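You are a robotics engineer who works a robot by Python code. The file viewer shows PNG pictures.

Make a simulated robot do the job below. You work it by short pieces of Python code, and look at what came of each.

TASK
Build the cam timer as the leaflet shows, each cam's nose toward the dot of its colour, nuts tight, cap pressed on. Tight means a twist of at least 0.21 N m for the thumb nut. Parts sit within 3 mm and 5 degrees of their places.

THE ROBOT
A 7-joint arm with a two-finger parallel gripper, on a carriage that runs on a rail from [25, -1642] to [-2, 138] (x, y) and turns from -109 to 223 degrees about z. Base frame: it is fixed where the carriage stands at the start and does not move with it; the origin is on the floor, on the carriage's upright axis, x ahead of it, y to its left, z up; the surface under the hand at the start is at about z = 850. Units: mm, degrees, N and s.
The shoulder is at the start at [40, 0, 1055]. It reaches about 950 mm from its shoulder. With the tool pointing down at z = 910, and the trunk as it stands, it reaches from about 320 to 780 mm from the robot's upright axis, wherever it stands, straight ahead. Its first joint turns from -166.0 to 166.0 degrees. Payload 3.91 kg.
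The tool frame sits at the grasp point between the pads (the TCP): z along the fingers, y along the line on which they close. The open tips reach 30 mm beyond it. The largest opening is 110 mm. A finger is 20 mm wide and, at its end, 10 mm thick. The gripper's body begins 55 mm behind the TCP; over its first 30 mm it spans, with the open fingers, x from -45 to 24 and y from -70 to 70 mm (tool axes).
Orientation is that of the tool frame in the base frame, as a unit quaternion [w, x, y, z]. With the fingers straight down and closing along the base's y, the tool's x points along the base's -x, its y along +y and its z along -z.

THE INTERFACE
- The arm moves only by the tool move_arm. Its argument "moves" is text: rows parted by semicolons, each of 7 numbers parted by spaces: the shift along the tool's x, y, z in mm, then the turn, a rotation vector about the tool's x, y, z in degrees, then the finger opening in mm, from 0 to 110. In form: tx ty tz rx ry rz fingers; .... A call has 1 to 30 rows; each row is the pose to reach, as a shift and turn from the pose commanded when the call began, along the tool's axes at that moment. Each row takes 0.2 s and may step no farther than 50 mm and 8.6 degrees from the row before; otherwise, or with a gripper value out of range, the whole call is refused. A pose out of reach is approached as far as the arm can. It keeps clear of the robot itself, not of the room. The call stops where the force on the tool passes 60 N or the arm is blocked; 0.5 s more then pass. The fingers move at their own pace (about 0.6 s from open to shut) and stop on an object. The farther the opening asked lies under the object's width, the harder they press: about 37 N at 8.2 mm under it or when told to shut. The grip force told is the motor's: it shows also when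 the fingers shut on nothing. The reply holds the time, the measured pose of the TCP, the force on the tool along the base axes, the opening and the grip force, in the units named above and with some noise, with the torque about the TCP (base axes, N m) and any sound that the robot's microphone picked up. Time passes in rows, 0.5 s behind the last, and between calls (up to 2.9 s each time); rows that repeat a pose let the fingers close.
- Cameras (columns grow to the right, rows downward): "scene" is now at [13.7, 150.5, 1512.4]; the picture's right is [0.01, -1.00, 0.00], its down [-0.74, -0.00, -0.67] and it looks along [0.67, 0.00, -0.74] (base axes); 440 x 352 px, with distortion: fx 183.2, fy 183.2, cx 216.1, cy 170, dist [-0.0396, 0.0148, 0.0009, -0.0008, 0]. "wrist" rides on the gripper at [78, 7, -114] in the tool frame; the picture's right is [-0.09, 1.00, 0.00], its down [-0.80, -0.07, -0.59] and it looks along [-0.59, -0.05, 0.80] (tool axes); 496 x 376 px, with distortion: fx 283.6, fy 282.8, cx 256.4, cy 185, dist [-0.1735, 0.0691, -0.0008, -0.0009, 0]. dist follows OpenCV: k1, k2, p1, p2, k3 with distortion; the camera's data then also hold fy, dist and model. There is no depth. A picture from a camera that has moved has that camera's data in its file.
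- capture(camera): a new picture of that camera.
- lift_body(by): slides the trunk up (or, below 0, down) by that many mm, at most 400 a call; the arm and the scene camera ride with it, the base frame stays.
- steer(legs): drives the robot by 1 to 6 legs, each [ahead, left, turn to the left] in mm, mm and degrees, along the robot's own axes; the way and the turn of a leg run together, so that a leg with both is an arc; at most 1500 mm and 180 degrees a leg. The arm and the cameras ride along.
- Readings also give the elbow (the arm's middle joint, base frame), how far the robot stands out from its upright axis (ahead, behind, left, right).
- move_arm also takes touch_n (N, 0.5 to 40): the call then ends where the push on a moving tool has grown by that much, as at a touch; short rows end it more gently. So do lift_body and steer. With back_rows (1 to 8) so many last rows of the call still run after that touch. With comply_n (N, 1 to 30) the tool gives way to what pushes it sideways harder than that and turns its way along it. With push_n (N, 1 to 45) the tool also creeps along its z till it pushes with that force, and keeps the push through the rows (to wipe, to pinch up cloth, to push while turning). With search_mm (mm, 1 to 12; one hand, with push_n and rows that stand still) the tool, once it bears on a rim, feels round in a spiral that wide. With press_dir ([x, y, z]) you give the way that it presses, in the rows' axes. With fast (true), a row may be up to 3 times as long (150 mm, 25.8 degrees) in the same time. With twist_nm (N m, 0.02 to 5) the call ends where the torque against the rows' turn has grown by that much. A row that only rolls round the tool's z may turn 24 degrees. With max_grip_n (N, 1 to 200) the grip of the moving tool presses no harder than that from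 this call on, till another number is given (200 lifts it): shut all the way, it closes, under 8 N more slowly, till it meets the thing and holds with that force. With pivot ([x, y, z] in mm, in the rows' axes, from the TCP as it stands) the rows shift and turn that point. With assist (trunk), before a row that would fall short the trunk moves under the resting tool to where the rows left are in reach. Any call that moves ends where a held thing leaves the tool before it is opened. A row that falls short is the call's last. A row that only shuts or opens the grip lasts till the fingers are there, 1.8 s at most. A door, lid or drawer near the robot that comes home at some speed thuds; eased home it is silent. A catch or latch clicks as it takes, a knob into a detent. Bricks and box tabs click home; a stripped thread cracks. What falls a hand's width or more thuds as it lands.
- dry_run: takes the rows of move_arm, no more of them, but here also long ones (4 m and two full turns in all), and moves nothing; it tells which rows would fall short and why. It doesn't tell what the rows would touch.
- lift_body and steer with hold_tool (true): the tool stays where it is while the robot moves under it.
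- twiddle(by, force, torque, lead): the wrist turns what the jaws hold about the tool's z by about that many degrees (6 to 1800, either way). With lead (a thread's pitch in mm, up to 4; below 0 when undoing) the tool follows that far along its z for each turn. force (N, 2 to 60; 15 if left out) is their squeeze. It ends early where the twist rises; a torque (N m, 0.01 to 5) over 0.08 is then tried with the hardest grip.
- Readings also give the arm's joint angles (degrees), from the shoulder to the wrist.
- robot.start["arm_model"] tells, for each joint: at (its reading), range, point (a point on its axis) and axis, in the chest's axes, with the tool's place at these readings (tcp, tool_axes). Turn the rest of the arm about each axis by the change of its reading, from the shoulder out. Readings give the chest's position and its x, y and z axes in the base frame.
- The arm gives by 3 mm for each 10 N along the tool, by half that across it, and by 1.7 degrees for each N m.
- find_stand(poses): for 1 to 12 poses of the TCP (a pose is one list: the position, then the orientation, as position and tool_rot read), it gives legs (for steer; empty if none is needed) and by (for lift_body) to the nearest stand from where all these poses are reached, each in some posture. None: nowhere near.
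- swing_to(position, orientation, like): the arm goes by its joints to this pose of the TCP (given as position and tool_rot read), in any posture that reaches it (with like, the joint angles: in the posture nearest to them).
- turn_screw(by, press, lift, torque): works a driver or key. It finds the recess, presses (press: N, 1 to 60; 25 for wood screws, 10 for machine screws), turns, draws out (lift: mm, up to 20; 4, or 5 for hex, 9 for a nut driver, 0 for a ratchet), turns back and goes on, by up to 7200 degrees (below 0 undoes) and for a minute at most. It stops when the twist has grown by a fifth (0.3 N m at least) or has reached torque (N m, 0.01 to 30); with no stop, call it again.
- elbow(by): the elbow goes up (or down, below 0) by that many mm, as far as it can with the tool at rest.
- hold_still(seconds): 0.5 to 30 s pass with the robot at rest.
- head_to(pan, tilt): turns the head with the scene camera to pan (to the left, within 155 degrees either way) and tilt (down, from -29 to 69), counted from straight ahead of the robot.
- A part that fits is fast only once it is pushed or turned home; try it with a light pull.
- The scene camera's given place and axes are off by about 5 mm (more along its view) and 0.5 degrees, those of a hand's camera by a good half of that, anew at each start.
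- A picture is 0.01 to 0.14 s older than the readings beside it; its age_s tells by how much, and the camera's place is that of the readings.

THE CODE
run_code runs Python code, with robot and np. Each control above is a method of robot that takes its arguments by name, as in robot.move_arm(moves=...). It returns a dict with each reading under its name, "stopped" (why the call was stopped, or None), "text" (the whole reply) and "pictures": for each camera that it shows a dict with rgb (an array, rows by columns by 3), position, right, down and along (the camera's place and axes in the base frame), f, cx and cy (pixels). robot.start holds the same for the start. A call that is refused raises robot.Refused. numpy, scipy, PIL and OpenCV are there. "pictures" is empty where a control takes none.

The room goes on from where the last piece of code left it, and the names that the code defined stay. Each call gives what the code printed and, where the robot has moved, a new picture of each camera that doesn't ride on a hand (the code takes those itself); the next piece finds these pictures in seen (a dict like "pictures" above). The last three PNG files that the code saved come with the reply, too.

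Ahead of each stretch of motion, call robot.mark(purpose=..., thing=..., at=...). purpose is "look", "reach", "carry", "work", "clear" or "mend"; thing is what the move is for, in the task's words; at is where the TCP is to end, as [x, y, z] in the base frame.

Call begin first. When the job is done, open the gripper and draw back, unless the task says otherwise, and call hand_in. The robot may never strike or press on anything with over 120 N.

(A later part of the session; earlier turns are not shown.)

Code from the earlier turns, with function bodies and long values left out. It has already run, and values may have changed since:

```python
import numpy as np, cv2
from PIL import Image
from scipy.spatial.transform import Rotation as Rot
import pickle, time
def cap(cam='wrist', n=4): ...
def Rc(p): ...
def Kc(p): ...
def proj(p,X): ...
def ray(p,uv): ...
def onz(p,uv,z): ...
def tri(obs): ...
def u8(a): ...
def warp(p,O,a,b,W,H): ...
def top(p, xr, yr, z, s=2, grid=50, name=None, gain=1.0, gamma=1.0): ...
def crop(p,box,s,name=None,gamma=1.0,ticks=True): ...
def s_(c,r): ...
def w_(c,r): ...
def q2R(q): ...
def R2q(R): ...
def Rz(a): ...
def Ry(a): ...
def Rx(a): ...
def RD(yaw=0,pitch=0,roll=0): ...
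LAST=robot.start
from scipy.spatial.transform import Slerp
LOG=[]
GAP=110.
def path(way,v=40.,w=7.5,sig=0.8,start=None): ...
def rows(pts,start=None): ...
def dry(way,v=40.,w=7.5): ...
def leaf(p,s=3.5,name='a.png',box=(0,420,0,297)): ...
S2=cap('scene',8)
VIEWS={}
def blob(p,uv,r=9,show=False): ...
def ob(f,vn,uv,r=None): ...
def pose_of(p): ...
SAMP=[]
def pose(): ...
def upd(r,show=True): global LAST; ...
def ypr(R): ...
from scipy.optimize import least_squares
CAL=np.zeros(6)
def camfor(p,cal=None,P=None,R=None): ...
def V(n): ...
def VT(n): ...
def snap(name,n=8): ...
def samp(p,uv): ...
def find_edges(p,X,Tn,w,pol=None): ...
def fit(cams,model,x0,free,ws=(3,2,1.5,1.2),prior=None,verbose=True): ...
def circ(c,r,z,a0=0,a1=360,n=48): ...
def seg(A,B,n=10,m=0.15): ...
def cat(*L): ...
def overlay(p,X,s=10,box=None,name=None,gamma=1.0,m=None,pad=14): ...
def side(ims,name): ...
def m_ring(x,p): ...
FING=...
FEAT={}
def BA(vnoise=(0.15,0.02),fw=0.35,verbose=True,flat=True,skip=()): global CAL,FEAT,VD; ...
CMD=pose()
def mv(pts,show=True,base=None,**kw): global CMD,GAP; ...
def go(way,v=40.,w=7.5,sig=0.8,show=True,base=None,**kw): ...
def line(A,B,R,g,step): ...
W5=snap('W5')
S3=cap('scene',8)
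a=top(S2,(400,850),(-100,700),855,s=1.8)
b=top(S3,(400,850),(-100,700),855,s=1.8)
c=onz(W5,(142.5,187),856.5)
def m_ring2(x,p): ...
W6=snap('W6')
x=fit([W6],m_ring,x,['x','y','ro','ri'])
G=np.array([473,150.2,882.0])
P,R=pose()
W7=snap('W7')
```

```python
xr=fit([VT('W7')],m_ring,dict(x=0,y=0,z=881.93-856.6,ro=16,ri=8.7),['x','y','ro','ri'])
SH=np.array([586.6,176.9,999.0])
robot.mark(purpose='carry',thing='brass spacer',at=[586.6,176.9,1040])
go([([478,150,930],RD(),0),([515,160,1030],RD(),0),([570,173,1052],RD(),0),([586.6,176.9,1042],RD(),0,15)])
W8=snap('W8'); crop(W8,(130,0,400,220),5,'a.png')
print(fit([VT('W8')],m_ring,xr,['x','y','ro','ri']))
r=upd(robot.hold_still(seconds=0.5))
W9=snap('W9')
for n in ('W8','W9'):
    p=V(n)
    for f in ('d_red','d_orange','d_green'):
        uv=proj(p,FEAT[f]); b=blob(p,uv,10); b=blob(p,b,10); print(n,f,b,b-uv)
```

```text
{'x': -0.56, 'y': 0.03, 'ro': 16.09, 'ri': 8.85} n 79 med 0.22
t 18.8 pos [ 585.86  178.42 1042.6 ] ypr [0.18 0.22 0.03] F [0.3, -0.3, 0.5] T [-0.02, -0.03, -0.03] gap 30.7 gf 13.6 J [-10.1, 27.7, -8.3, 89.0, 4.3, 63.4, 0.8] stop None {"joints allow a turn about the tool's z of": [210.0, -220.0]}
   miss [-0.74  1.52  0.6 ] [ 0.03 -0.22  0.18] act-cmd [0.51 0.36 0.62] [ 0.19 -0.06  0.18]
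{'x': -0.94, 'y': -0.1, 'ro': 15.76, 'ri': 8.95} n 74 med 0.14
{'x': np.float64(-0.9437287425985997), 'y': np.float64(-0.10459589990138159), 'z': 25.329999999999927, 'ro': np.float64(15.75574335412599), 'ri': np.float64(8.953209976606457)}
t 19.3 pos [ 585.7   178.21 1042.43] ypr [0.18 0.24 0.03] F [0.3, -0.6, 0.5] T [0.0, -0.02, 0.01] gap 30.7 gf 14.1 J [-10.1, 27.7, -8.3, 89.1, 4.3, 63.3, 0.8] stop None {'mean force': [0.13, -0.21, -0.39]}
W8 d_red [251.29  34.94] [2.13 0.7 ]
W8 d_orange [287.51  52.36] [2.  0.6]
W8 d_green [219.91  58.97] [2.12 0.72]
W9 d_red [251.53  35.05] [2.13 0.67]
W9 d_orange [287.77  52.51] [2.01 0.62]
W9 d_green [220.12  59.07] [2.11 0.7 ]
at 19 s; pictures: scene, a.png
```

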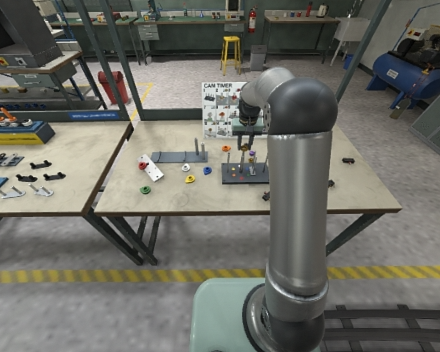

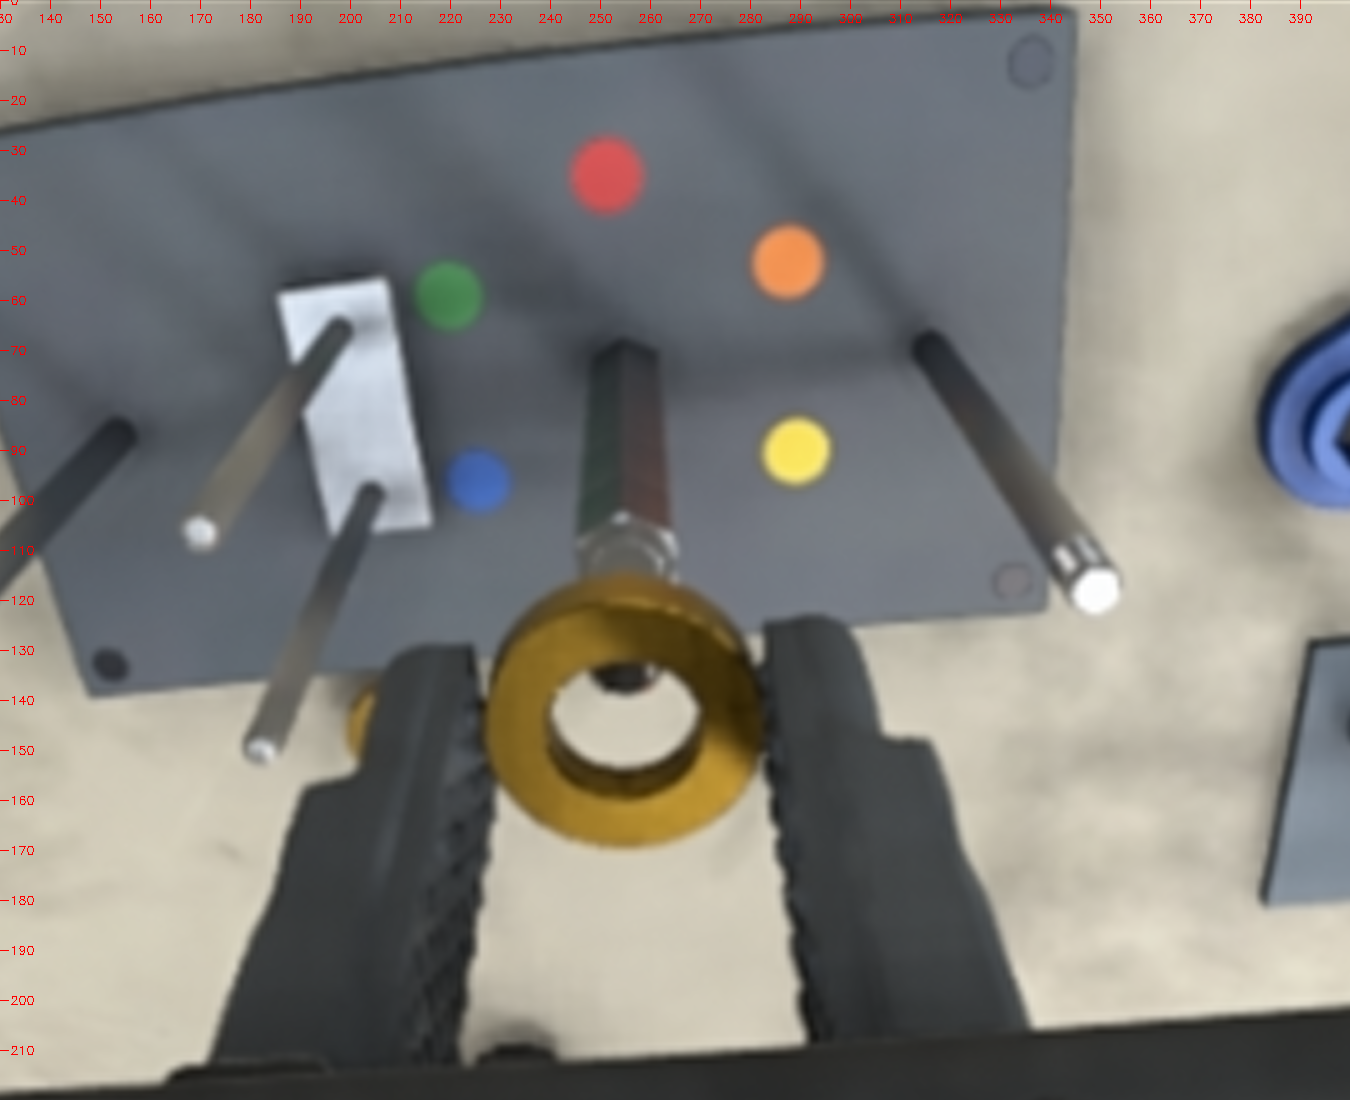

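```python
def shift(pa,pb,xr,yr,z,s=4):
    a=top(pa,xr,yr,z,s,grid=0).astype(np.float32).mean(2); b=top(pb,xr,yr,z,s,grid=0).astype(np.float32).mean(2)
    w=np.eye(2,3,dtype=np.float32)
    try: cc,w=cv2.findTransformECC(a,b,w,cv2.MOTION_TRANSLATION,(3,200,1e-6),None,5)
    except Exception as e: return None
    return np.round([-w[1,2]/s,-w[0,2]/s,cc],2)
for n,xr,yr,z in [('blue',(570,635),(305,365),862),('tray',(655,745),(325,360),855),('dots',(535,578),(130,220),866.5),('corner',(520,545),(240,275),866.5),('sw',(505,560),(-85,-15),866)]:
    print(n,shift(V('W3'),V('W9'),xr,yr,z),shift(V('W3'),V('W1'),xr,yr,z))
for n,xr,yr,z in [('sw',(430,490),(35,100),866),('yellow',(525,575),(380,440),860)]:
    print(n,shift(V('W1'),V('W4'),xr,yr,z),shift(V('W4'),V('W6'),xr,yr,z),shift(V('W6'),V('W7'),xr,yr,z))
print(np.array(SAMP))
side([top(V('W3'),(500,760),(0,450),862,1.7),top(V('W9'),(500,760),(0,450),862,1.7)],'a.png')
```

```text
blue [0.18 2.11 0.99] [-0.22 -0.69  0.97]
tray [-1.45  2.34  0.23] [ 0.78 -1.18  0.78]
dots [0.81 1.32 0.97] [1.21 1.24 0.88]
corner [-0.05  1.84  0.98] [ 1.85 -1.56  0.64]
sw [2.33 4.66 0.62] [-1.68 -3.24  0.91]
sw [1.42 6.99 0.78] [ 2.4  -1.27  0.96] [-0.59 -1.15  0.97]
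yellow None None None
[[-0.45 -0.48  0.27  0.14 -0.24  0.01]
 [-0.16  0.81  0.23  0.06 -0.12  0.05]
 [-1.79  0.07  0.62 -0.06  0.04  0.04]
 [ 0.29 -2.25  0.63  0.11  0.07  0.05]
 [ 1.43  1.14 -0.11 -0.09 -0.05 -0.12]
 [ 1.09  0.34  0.63 -0.07 -0.    0.06]
 [-0.34 -1.12 -1.5   0.03  0.11  0.07]
 [-0.41 -1.11 -1.47  0.03  0.13  0.07]]
at 19 s; pictures: a.png
```

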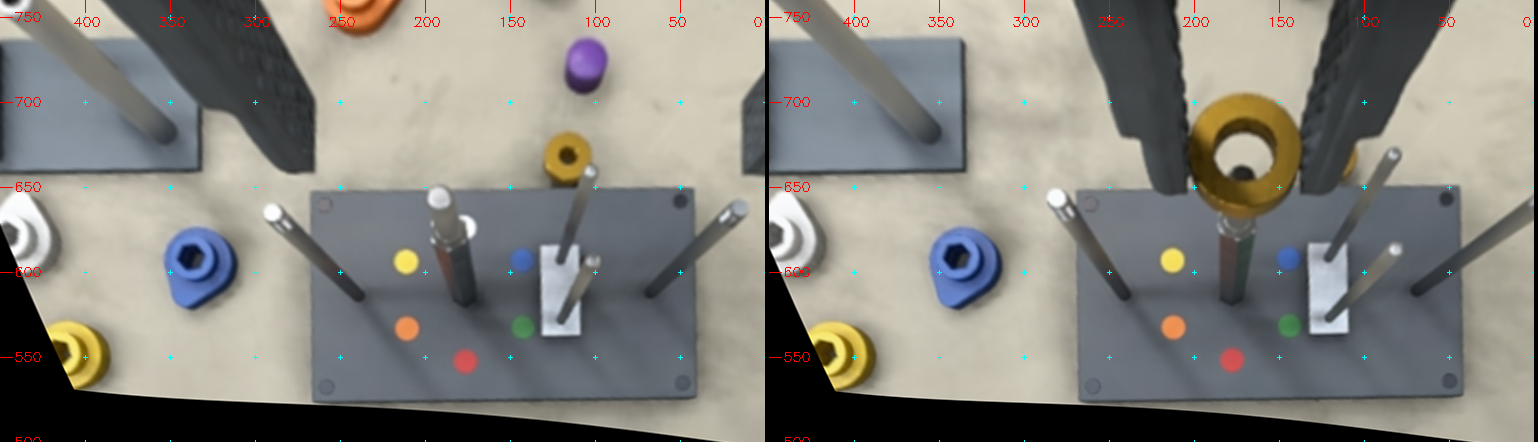

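```python
# ---- model of the base, local frame at the shaft's foot
B=dict(bx=585.9,by=176.8,bz=866.4,ba=0.65,rd=39.,rdot=7.,px=61.,pyL=91.,pyR=-137.,pinx=17.,piny=-55.,rpin=2.5,hpin=115.,sL=63.,sR=-108.,rst=3.,hst=120.,rsh=4.,hsh=133.,hhex=100.,af=12.,padx=27.,pady0=-44.,pady1=-66.,hpad=6.)
def L2W(B,X): return np.asarray(X,float)@Rz(B['ba']).T+np.array([B['bx'],B['by'],B['bz']])
def W2L(B,X): return (np.asarray(X,float)-np.array([B['bx'],B['by'],B['bz']]))@Rz(B['ba'])
def cylsil(c,r,z0,z1,cam,n=12):
    d=np.asarray(cam[:2])-np.asarray(c[:2]); D=np.linalg.norm(d); a=np.arctan2(d[1],d[0]); b=np.arccos(min(1,r/D))
    return cat(*[seg([c[0]+r*np.cos(a+s*b),c[1]+r*np.sin(a+s*b),z0],[c[0]+r*np.cos(a+s*b),c[1]+r*np.sin(a+s*b),z1],n,0) for s in (1,-1)])
def camang(c,cam): return np.degrees(np.arctan2(cam[1]-c[1],cam[0]-c[0]))
def occ_cyl(X,cam,c,r,z0,z1):
    """True where the sight line from cam to X passes through the upright cylinder"""
    d=cam-X; ta=np.clip((z0-X[:,2])/d[:,2],0,1); tb=np.clip((z1-X[:,2])/d[:,2],0,1)
    t=np.clip(((np.asarray(c[:2])-X[:,:2])*d[:,:2]).sum(1)/((d[:,:2]**2).sum(1)+1e-9),ta,tb)
    return (tb>ta)&(np.linalg.norm(X[:,:2]+t[:,None]*d[:,:2]-np.asarray(c[:2]),axis=1)<r)
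def gripmask(p):
    if 'gm' in p['cache']: return p['cache']['gm']
    m=np.zeros((376,496),np.uint8); cv2.fillPoly(m,[np.array([[40,270],[72,215],[440,194],[470,230],[496,280],[496,376],[0,376],[0,330]])],1)
    c=camfor(p,P=np.zeros(3),R=np.eye(3)); g=p['gap']/2
    for s in (1,-1):
        for (hw,y0,y1,z0,z1) in ((10.5,-0.5,12.5,-55,30.5),(12,0,19,-55,6),(14,0,24,-55,-25)):
            X=np.array([[a,s*(g+b),z] for a in (-hw,hw) for b in (y0,y1) for z in (z0,z1)]); cv2.fillConvexPoly(m,cv2.convexHull(np.round(proj(c,X)).astype(np.int32)),1)
    if p.get('held') is not None: cv2.fillConvexPoly(m,cv2.convexHull(np.round(proj(c,p['held'])).astype(np.int32)),1)
    p['cache']['gm']=cv2.dilate(m,np.ones((5,5),np.uint8)); return p['cache']['gm']
def vis(p,X):
    uv=np.round(proj(p,X)).astype(int); ok=(uv[:,0]>3)&(uv[:,0]<492)&(uv[:,1]>3)&(uv[:,1]<372)
    return ok&(gripmask(p)[np.clip(uv[:,1],0,375),np.clip(uv[:,0],0,495)]==0)
DOT=dict(white=0,yellow=60,orange=120,red=180,green=240,blue=300)
def posts(B): return dict(pinN=((-B['pinx'],B['piny']),B['rpin'],B['hpin']),pinF=((B['pinx'],B['piny']),B['rpin'],B['hpin']),studL=((0,B['sL']),B['rst'],B['hst']),studR=((0,B['sR']),B['rst'],B['hst']))
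def base_items(B,cam):
    it=[]
    for k,a in DOT.items(): it.append(('dot',circ((B['rd']*np.cos(np.radians(a)),B['rd']*np.sin(np.radians(a))),B['rdot'],0.1,n=20)))
    C=[(B['px'],B['pyL'],0),(B['px'],B['pyR'],0),(-B['px'],B['pyR'],0),(-B['px'],B['pyL'],0)]
    for i in range(4): it.append(('edge%d'%i,seg(C[i],C[(i+1)%4],24 if i%2==0 else 14,0.04)))
    C=[(B['padx'],B['pady0'],B['hpad']),(B['padx'],B['pady1'],B['hpad']),(-B['padx'],B['pady1'],B['hpad']),(-B['padx'],B['pady0'],B['hpad'])]
    for i in range(4): it.append(('pad',seg(C[i],C[(i+1)%4],5 if i%2==0 else 10,0.15)))
    for k,(c,r,h) in posts(B).items():
        it.append((k,cylsil(c,r,12,h-8,cam,16)[:2]))
        a=camang(c,cam); it.append((k,circ(c,r-(0 if k[0]=='s' else B.get('cpin',0.8)),h,a+100,a+260,8)))
    it.append(('shaft',cylsil((0,0),B['rsh'],B['hhex']+8,B['hsh']-3,cam,6)[:2])); a=camang((0,0),cam); it.append(('shaft',circ((0,0),B['rsh'],B['hsh'],a+100,a+260,10)))
    return it
def m_base(B,p,mask=True):
    cam=W2L(B,p['position']); it=base_items(B,cam)
    X=np.vstack([a[1][0] for a in it]); T=np.vstack([a[1][1] for a in it])@Rz(B['ba']).T; Xw=L2W(B,X)
    if not mask: return Xw,T,None
    tag=np.concatenate([[a[0]]*len(a[1][0]) for a in it]); m=vis(p,Xw)
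    for k,(c,r,h) in posts(B).items(): m&=~(occ_cyl(X,cam,c,r+2,0,h+2)&(tag!=k))
    m&=~((occ_cyl(X,cam,(0,0),9.5,0,B['hhex']+2)|occ_cyl(X,cam,(0,0),6,0,B['hsh']+2))&(tag!='shaft'))
    for c,r,z0,z1 in p.get('occ',[]): m&=~occ_cyl(X,cam,c,r,z0,z1)
    for yy in (-20,0,20): m&=~(occ_cyl(X,cam,(yy,-55),14,0,B['hpad']+.5)&(tag=='dot'))
    for i,ok in enumerate([cam[0]<B['px'],cam[1]>B['pyR'],cam[0]>-B['px'],cam[1]<B['pyL']]):
        if not ok: m&=tag!='edge%d'%i
    return Xw,T,m*np.where(tag=='dot',1.0,0.6)
for p in VIEWS.values(): p['cache']={}
def cylpts(c,r,z0,z1): return np.vstack([circ(c,r,z0,n=24)[0],circ(c,r,z1,n=24)[0]])
for n in ('W8','W9'): VIEWS[n]['held']=cylpts((-0.7,0),16.5,25,32)
def snap(name,n=8,held=None,occ=()):
    p=cap('wrist',n); p['meas']=pose_of(p); p['rd']=(np.array(LAST['position']),q2R(LAST['tool_rot'])); p['tcp'],p['R']=CMD; p['cmd']=CMD
    p['gap']=LAST['finger_gap']; p['J']=LAST['joint angles']; p['cache']={}; p['held']=held; p['occ']=list(occ); VIEWS[name]=p
    return camfor(p)
B9=dict(B,bx=586.5,by=178.8)
B9=fit([V('W9')],m_base,B9,['bx','by','ba','rd','rdot'],ws=(3,2))
X,T,m=m_base(B9,V('W9')); overlay(V('W9'),X,s=6,box=(100,0,370,170),m=m,name='a.png')
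B3=fit([V('W3')],m_base,B,['bx','by','ba','rd','rdot'],ws=(3,2))
X,T,m=m_base(B3,V('W3')); overlay(V('W3'),X,s=6,box=(130,0,400,170),m=m,name='b.png')
```

```text
{'bx': 586.86, 'by': 178.48, 'ba': 0.85, 'rd': 38.9, 'rdot': 6.68} n 284 med 0.22
{'bx': 586.17, 'by': 176.6, 'ba': 0.68, 'rd': 38.94, 'rdot': 6.64} n 331 med 0.20
at 19 s; pictures: a.png, b.png
```

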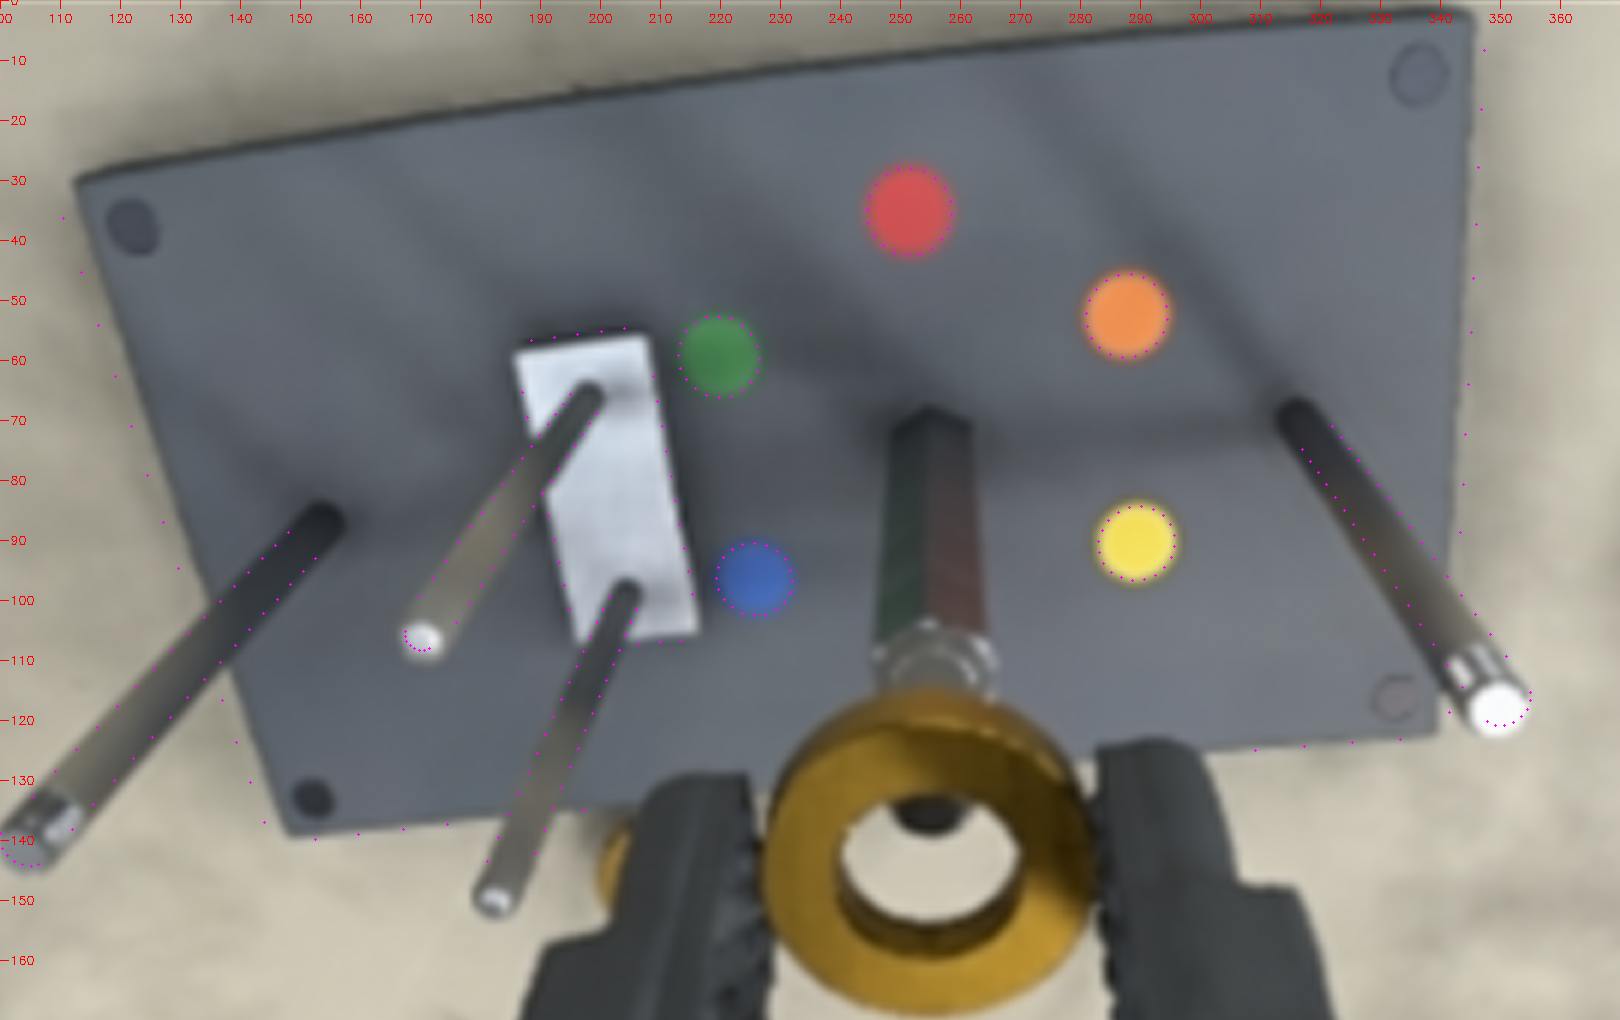

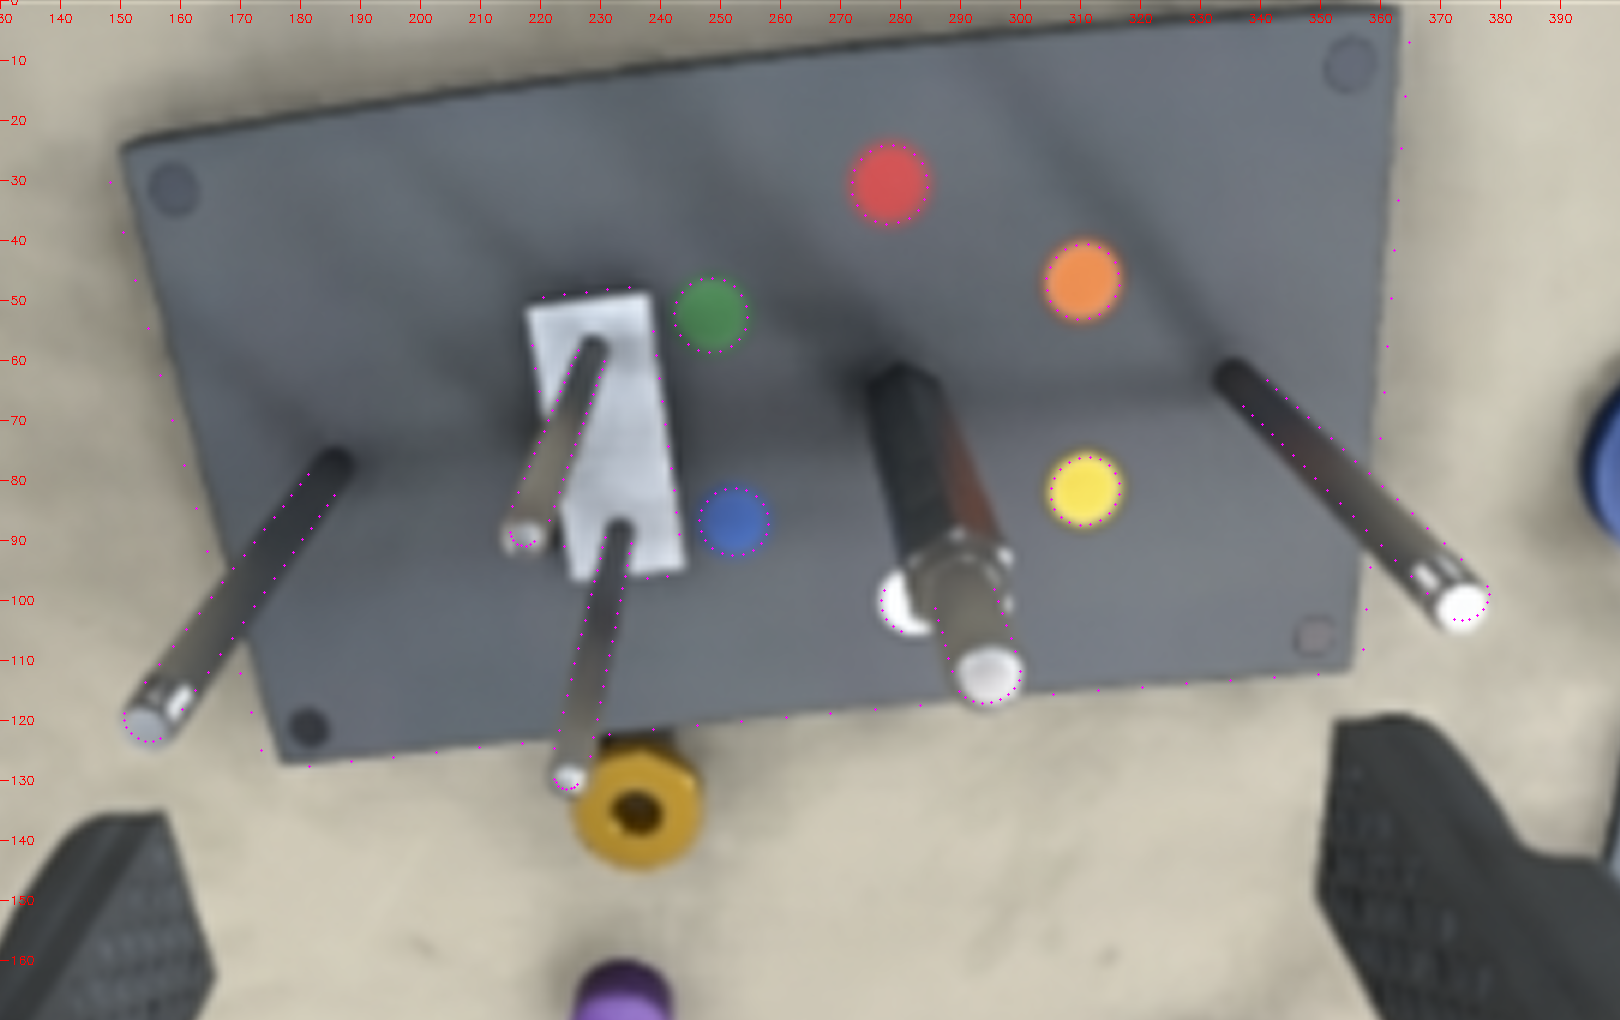

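```python
def dpose(PR,d): return PR[0]+d[:3],Rot.from_rotvec(np.radians(d[3:])).as_matrix()@PR[1]
def pdiff(A,B_): return np.r_[A[0]-B_[0],np.degrees(Rot.from_matrix(A[1]@B_[1].T).as_rotvec())]
def comp(A,rel): return A[0]+A[1]@rel[0],A[1]@rel[1]
def relp(A,B_): return A[1].T@(B_[0]-A[0]),A[1].T@B_[1]
for n in ('W0','W1','W2','W3','W4','W5','W6','W7','W8','W9'): VIEWS[n]['meas']=pose_of(VIEWS[n])
for n,i in dict(W4=3,W5=5,W6=6,W7=8,W8=9,W9=10).items(): VIEWS[n]['rd']=(np.array(LOG[i]['position']),q2R(LOG[i]['tool_rot'])); print(n,VIEWS[n]['rd'][0],VIEWS[n]['meas'][0])
def BA2(vs,free,ws=(2.5,1.5,1.2),cal=True,extra=None):
    global CAL,B
    for w in ws:
        E={}
        for v in vs:
            c=V(v); X,T,m=m_base(B,c); e,n,wt=find_edges(c,X,T,w); E[v]=(e,n,wt*m)
        def res(z):
            b=dict(B); b.update(zip(free,z[9:9+len(free)])); cl=z[:6]; hw,tz,dg=z[6:9]; D=z[9+len(free):].reshape(-1,6); r=[]; pr=[]; PS={}
            for v,d in zip(vs,D):
                p=VIEWS[v]; PR=dpose((p['tcp'],p['R']),d); PS[v]=PR; c=camfor(p,cl,*PR); e,n,wt=E[v]
                x=((proj(c,m_base(b,c,False)[0])-e)*n).sum(1)*wt/0.2
                r.append(x/np.sqrt(np.sqrt(1+(x/1.0)**2))*0.6)
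                for k in ('meas','rd'): pr.append(pdiff(PR,p[k])/np.array([.7,.7,.7,.12,.12,.12]))
            c=camfor(VIEWS['W0'],cl,np.zeros(3),np.eye(3))
            e=np.array([proj(c,[sx*hw,sy*(g+dg)/2,tz])-np.array(uv) for g,sy,sx,uv in FING])
            pr+=[e.ravel()/0.35,[(hw-9.7)/0.4,(tz-30)/0.3,dg/0.7,(b['bz']-866.4)/1.0],cl[:3]/3,cl[3:]/0.35]
            if extra: pr+=extra(PS,b)
            return np.concatenate(r+pr)
        z0=np.r_[CAL,9.7,30,0.7,[B[k] for k in free],np.zeros(6*len(vs))]
        s=least_squares(res,z0,max_nfev=8); z=s.x
        CAL=z[:6].copy(); B=dict(B); B.update(zip(free,map(float,z[9:9+len(free)])))
        for v,d in zip(vs,z[9+len(free):].reshape(-1,6)): p=VIEWS[v]; p['tcp'],p['R']=dpose((p['tcp'],p['R']),d)
    sd=np.sqrt(np.diag(np.linalg.pinv(s.jac.T@s.jac)))
    print('CAL',CAL,'sd',sd[:6],z[6:9]); print({k:(round(B[k],2),round(float(e),2)) for k,e in zip(free,sd[9:])})
    for v in vs:
        p=VIEWS[v]; PR=(p['tcp'],p['R']); print(v,p['tcp'],ypr(p['R']),'-meas',pdiff(PR,p['meas']),'-rd',pdiff(PR,p['rd']),'-cmd',pdiff(PR,p['cmd']) if 'cmd' in p else '')
B.update(px=60,pyL=89,pyR=-134,padx=26,rd=39,rdot=6.7,sL=62.5,sR=-108.5,rst=3.3,cpin=0.3)
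VIEWS['W9']['tcp']=VIEWS['W9']['tcp']+np.array([-0.7,-1.9,0])
FREEB=['bx','by','bz','ba','rd','rdot','px','pyL','pyR','pinx','piny','rpin','hpin','sL','sR','rst','hst','rsh','hsh','padx','pady0','pady1','hpad']
t0=time.time(); BA2(['W0','W1','W3','W9'],FREEB); print(time.time()-t0)
X,T,m=m_base(B,V('W9')); overlay(V('W9'),X,s=6,box=(95,0,365,170),m=m,name='a.png')
```

```text
W4 [445.5 220.8 934.2] [445.05 221.28 934.47]
W5 [448.9 224.  879.8] [447.11 223.93 880.42]
W6 [472.4 146.1 896.7] [472.68 148.35 897.34]
W7 [471.4 149.6 881.3] [472.5  149.25 881.93]
W8 [ 586.2  177.3 1044.1] [ 585.86  178.42 1042.6 ]
W9 [ 586.1  177.1 1043.9] [ 585.7   178.21 1042.43]
CAL [-0.96  0.63 -2.7  -0.03 -0.31 -0.14] sd [0.35 0.24 0.64 0.06 0.07 0.09] [ 9.78 29.97  1.57]
{'bx': (587.33, 0.49), 'by': (177.31, 0.38), 'bz': (865.81, 0.77), 'ba': (0.72, 0.1), 'rd': (39.05, 0.09), 'rdot': (6.65, 0.03), 'px': (61.41, 0.2), 'pyL': (89.61, 0.24), 'pyR': (-134.94, 0.34), 'pinx': (17.04, 0.09), 'piny': (-55.05, 0.14), 'rpin': (2.85, 0.05), 'hpin': (112.9, 0.57), 'sL': (62.17, 0.18), 'sR': (-107.95, 0.26), 'rst': (3.77, 0.04), 'hst': (121.09, 0.45), 'rsh': (4.67, 0.15), 'hsh': (132.15, 0.56), 'padx': (25.75, 0.15), 'pady0': (-44.02, 0.17), 'pady1': (-65.86, 0.2), 'hpad': (7.42, 0.36)}
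W0 [ 481.28  -98.49 1175.77] [ 0.02 -0.01  0.02] -meas [ 0.28 -0.1   0.07  0.02  0.01  0.01] -rd [ 0.18  0.11  0.07  0.02  0.01 -0.1 ] -cmd 
W1 [ 479.57   37.92 1175.65] [0.06 0.02 0.08] -meas [-0.46  0.62  0.14  0.05 -0.    0.1 ] -rd [ 0.37  0.02 -0.15  0.08 -0.02 -0.06] -cmd 
W3 [ 584.16  149.21 1074.75] [-0.08 -0.    0.07] -meas [0.38 0.78 0.26 0.   0.   0.07] -rd [-0.04 -0.69  0.55 -0.04  0.    0.04] -cmd 
W9 [ 585.55  177.29 1042.83] [ 0.1   0.19 -0.03] -meas [-0.15 -0.92  0.4  -0.06  0.05 -0.08] -rd [-0.55  0.19 -1.07 -0.03 -0.08 -0.02] -cmd 
31.459898948669434
at 19 s; pictures: a.png
```

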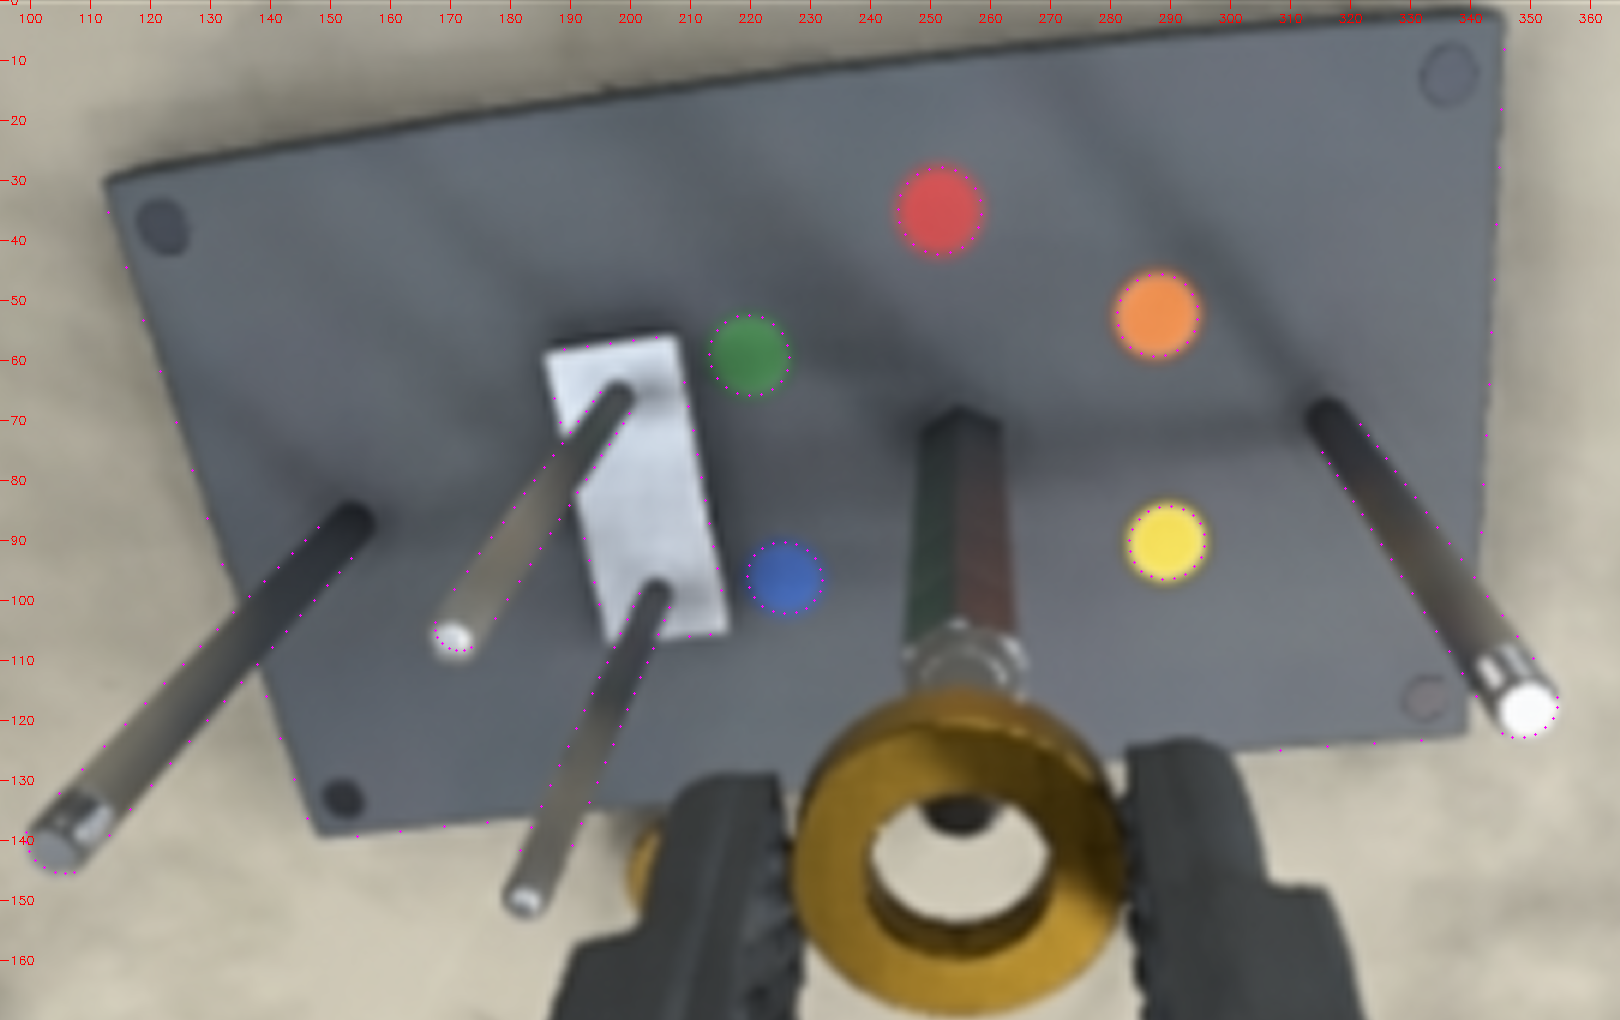

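```python
def m_ringT(x,p):
    c=(x['x'],x['y']); zt=x['zb']-x['h']
    return cat(circ(c,x['ro'],zt,110,250,24),circ(c,x['ri'],zt,-60,60,14),circ(c,x['ri'],x['zb'],120,240,14),circ(c,x['ro'],x['zb'],-50,50,20),circ(c,x['ri'],zt,120,240,14))
for vn in ('W7','W9'):
    xr=fit([VT(vn)],m_ringT,dict(x=0,y=0,zb=31.5,h=7,ro=16,ri=8.7),['x','y','ro','ri','h'])
    x2=fit([VT(vn)],m_ringT,dict(xr,ro=15.9),['x','y','zb','ri','h'])
overlay(VT('W9'),m_ringT(xr,0)[0],s=12,name='a.png')
def locate(vn,ws=(2.5,1.5,1.0),sig=(0.8,0.06),show=True,model=None):
    """true pose of the hand from the base's edges, with the commanded pose as a prior"""
    p=VIEWS[vn]; P0=p['cmd'] if 'cmd' in p else (p['tcp'],p['R']); d=pdiff((p['tcp'],p['R']),P0)
    for w in ws:
        c=camfor(p,None,*dpose(P0,d)); X,T,m=(model or m_base)(B,c); e,n,wt=find_edges(c,X,T,w); wt=wt*m
        def res(d):
            PR=dpose(P0,d); x=((proj(camfor(p,None,*PR),X)-e)*n).sum(1)*wt/0.2
            return np.r_[x/np.sqrt(np.sqrt(1+x**2))*0.6,d[:3]/sig[0],d[3:]/sig[1],pdiff(PR,p['meas'])/np.array([.9,.9,.9,.15,.15,.15]),pdiff(PR,p['rd'])/np.array([.9,.9,.9,.15,.15,.15])]
        s=least_squares(res,d); d=s.x
    p['tcp'],p['R']=dpose(P0,d); x=np.abs(((proj(V(vn),X)-e)*n).sum(1))[wt>0.1]
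    if show: print(vn,'true',p['tcp'],ypr(p['R']),'-cmd',d,'n',len(x),'med %.2f'%np.median(x))
    return p['tcp'],p['R']
print('CMD',CMD[0],ypr(CMD[1]))
```

```text
{'x': -0.04, 'y': -0.1, 'ro': 15.94, 'ri': 8.79, 'h': 7.31} n 85 med 0.13
{'x': 0.14, 'y': -0.09, 'zb': 31.17, 'ri': 8.77, 'h': 7.3} n 85 med 0.13
{'x': -0.04, 'y': 0.02, 'ro': 15.83, 'ri': 8.91, 'h': 7.66} n 86 med 0.14
{'x': -0.38, 'y': -0.01, 'zb': 32.15, 'ri': 8.95, 'h': 7.69} n 86 med 0.14
CMD [ 585.35  178.06 1041.98] [ 0.    0.16 -0.16]
at 19 s; pictures: a.png
```

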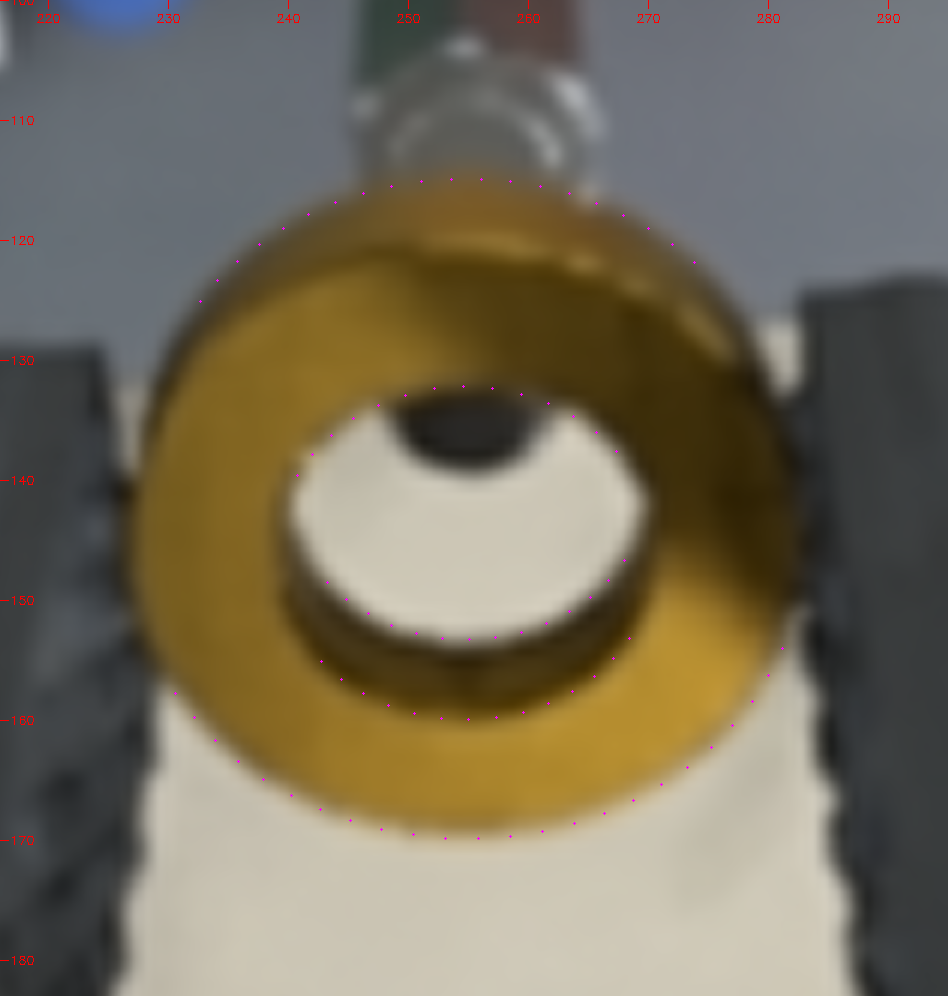

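```python
def meas(): return pose_of(robot.capture(camera='wrist')['pictures']['wrist'])
def pose(): return CMD
def est():
    a=meas(); b=(np.array(LAST['position']),q2R(LAST['tool_rot'])); return dpose(a,pdiff(b,a)/2)
def upd(r,show=True):
    global LAST
    LAST=r; LOG.append({k:v for k,v in r.items() if k!='pictures'})
    if show:
        P,R=est(); print('t',r.get('time'),'pos',P,'ypr',ypr(R),'F',r['force'],'T',r['wrist_torque'],'gap',r['finger_gap'],'gf',r['gripper_force'],'J',r['joint angles'], {k:r[k] for k in r if k not in robot.start and not k.startswith(('joints allow','stopped'))})
    return r
def mv(pts,show=True,base=None,**kw):
    global GAP,CMD
    st=CMD
    r=upd(robot.move_arm(moves=rows(pts,st),**kw),show); GAP=pts[-1][2]
    P,R=est()
    if r['stopped']:
        print('STOP:',r['stopped']); L=[st]+[a[:2] for a in pts]; best=None
        for a,b in zip(L[:-1],L[1:]):
            d=np.asarray(b[0])-a[0]; t=np.clip((P-a[0])@d/(d@d+1e-9),0,1); Q=a[0]+t*d; RR=Slerp([0,1],Rot.from_matrix([a[1],b[1]]))(t).as_matrix()
            e=np.linalg.norm(Q-P)+np.linalg.norm(pdiff((Q,RR),(P,R))[3:])
            if best is None or e<best[0]: best=(e,Q,RR)
        CMD=(best[1],best[2])
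    else: CMD=(np.asarray(pts[-1][0],float),pts[-1][1])
    if show: print('   meas-cmd',pdiff((P,R),CMD))
    return r
def go(way,v=40.,w=7.5,sig=0.8,show=True,**kw):
    pts=path(way,v,w,sig,start=CMD)
    while pts:
        n=len(pts) if len(pts)<=30 else int(np.ceil(len(pts)/np.ceil(len(pts)/30)))
        ch,pts=pts[:n],pts[n:]
        r=mv(ch,show,**kw)
        if r['stopped']: break
    return r
def at(xy,z): return np.array([xy[0],xy[1],z],float)
CMD=(VIEWS['W9']['tcp'],VIEWS['W9']['R'])
S=np.array([B['bx'],B['by']])
robot.mark(purpose='carry',thing='brass spacer',at=[S[0],S[1],948])
mv([(at(S,1038),RD(),0)]+line(at(S,1038),at(S,1005),RD(),0,5),touch_n=4)
HR=cylpts((0,0),16.5,23,32)
snap('W10',held=HR); locate('W10')
X,T,m=m_base(B,V('W10')); overlay(V('W10'),X,s=5,box=(80,0,400,220),m=m,name='a.png')
```

```text
t 21.3 pos [ 587.95  177.57 1003.83] ypr [0.1  0.16 0.01] F [0.1, -0.1, -1.5] T [-0.02, -0.01, -0.02] gap 30.7 gf 13.9 J [-9.9, 30.3, -7.9, 91.4, 4.6, 58.5, 0.5] {}
   meas-cmd [ 0.62  0.25 -1.17  0.01 -0.16  0.1 ]
W10 true [ 587.59  177.67 1004.72] [ 0.05  0.09 -0.05] -cmd [ 0.26  0.36 -0.28 -0.05 -0.09  0.05] n 290 med 0.13
at 21 s; pictures: scene, a.png
```

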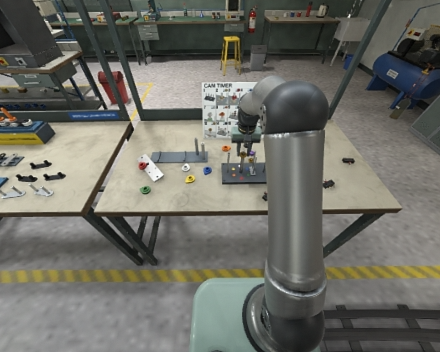

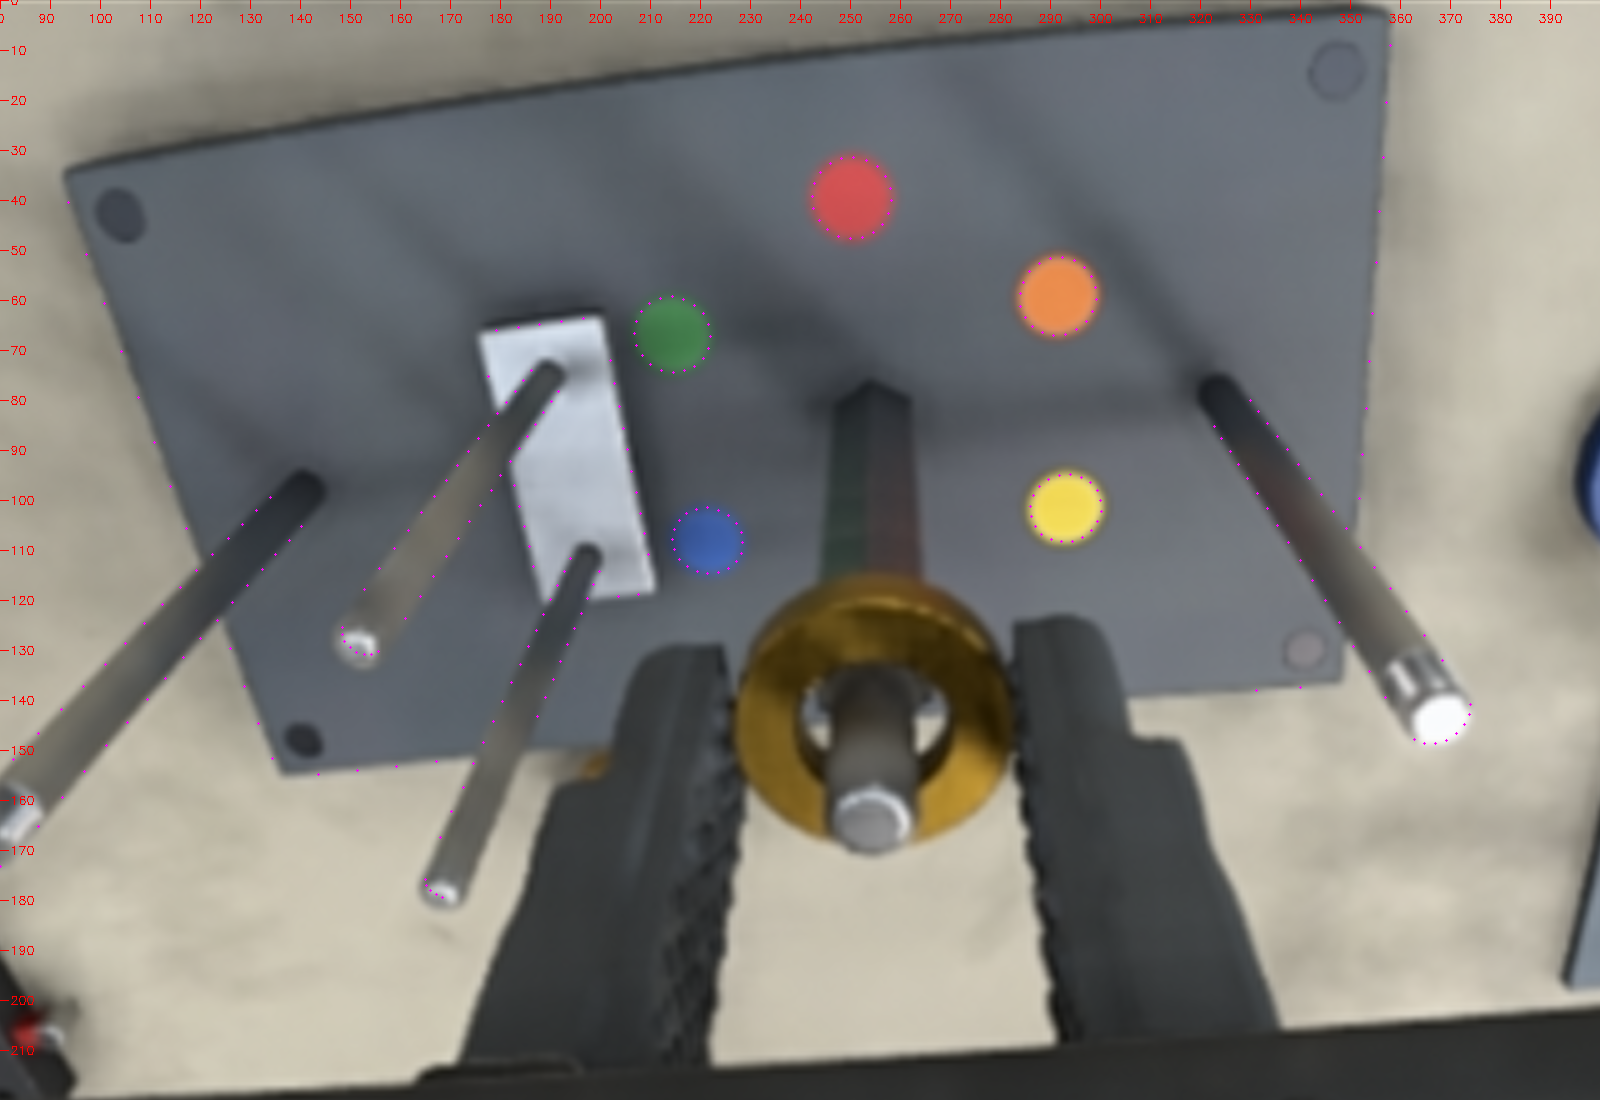

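```python
CMD=(VIEWS['W10']['tcp'],VIEWS['W10']['R'])
r=mv(line(CMD[0],at(S,949),RD(),0,5),touch_n=5)
if not r['stopped']:
    snap('W11',held=HR); 
    robot.mark(purpose='clear',thing='brass spacer',at=[S[0],S[1],1040])
    mv([(at(S,949),RD(),40)]*1)
    snap('W12',occ=[((0,0),17,0,8)]); locate('W12')
    side([crop(V('W11'),(180,40,330,230),5),crop(V('W12'),(180,40,330,230),5)],'a.png')
```

```text
t 24.1 pos [588.37 178.14 948.1 ] ypr [0.08 0.17 0.03] F [0.8, 0.4, -1.1] T [0.01, 0.03, 0.04] gap 30.7 gf 14.1 J [-9.5, 34.4, -7.3, 94.3, 5.2, 51.4, 0.1] {}
   meas-cmd [ 1.04  0.83 -0.9   0.03 -0.17  0.08]
t 24.8 pos [588.51 178.09 948.39] ypr [ 0.12 -0.32  0.  ] F [-0.4, 0.7, 0.0] T [0.01, -0.01, 0.02] gap 39.9 gf 0.1 J [-9.5, 34.7, -7.3, 93.8, 5.2, 52.1, 0.1] {'mean force': [-0.15, -0.28, -0.35]}
   meas-cmd [ 1.18  0.78 -0.61  0.    0.32  0.12]
W12 true [587.97 177.92 948.71] [ 0.07 -0.16 -0.03] -cmd [ 0.64  0.6  -0.29 -0.03  0.16  0.07] n 199 med 0.17
at 25 s; pictures: scene, a.png
```

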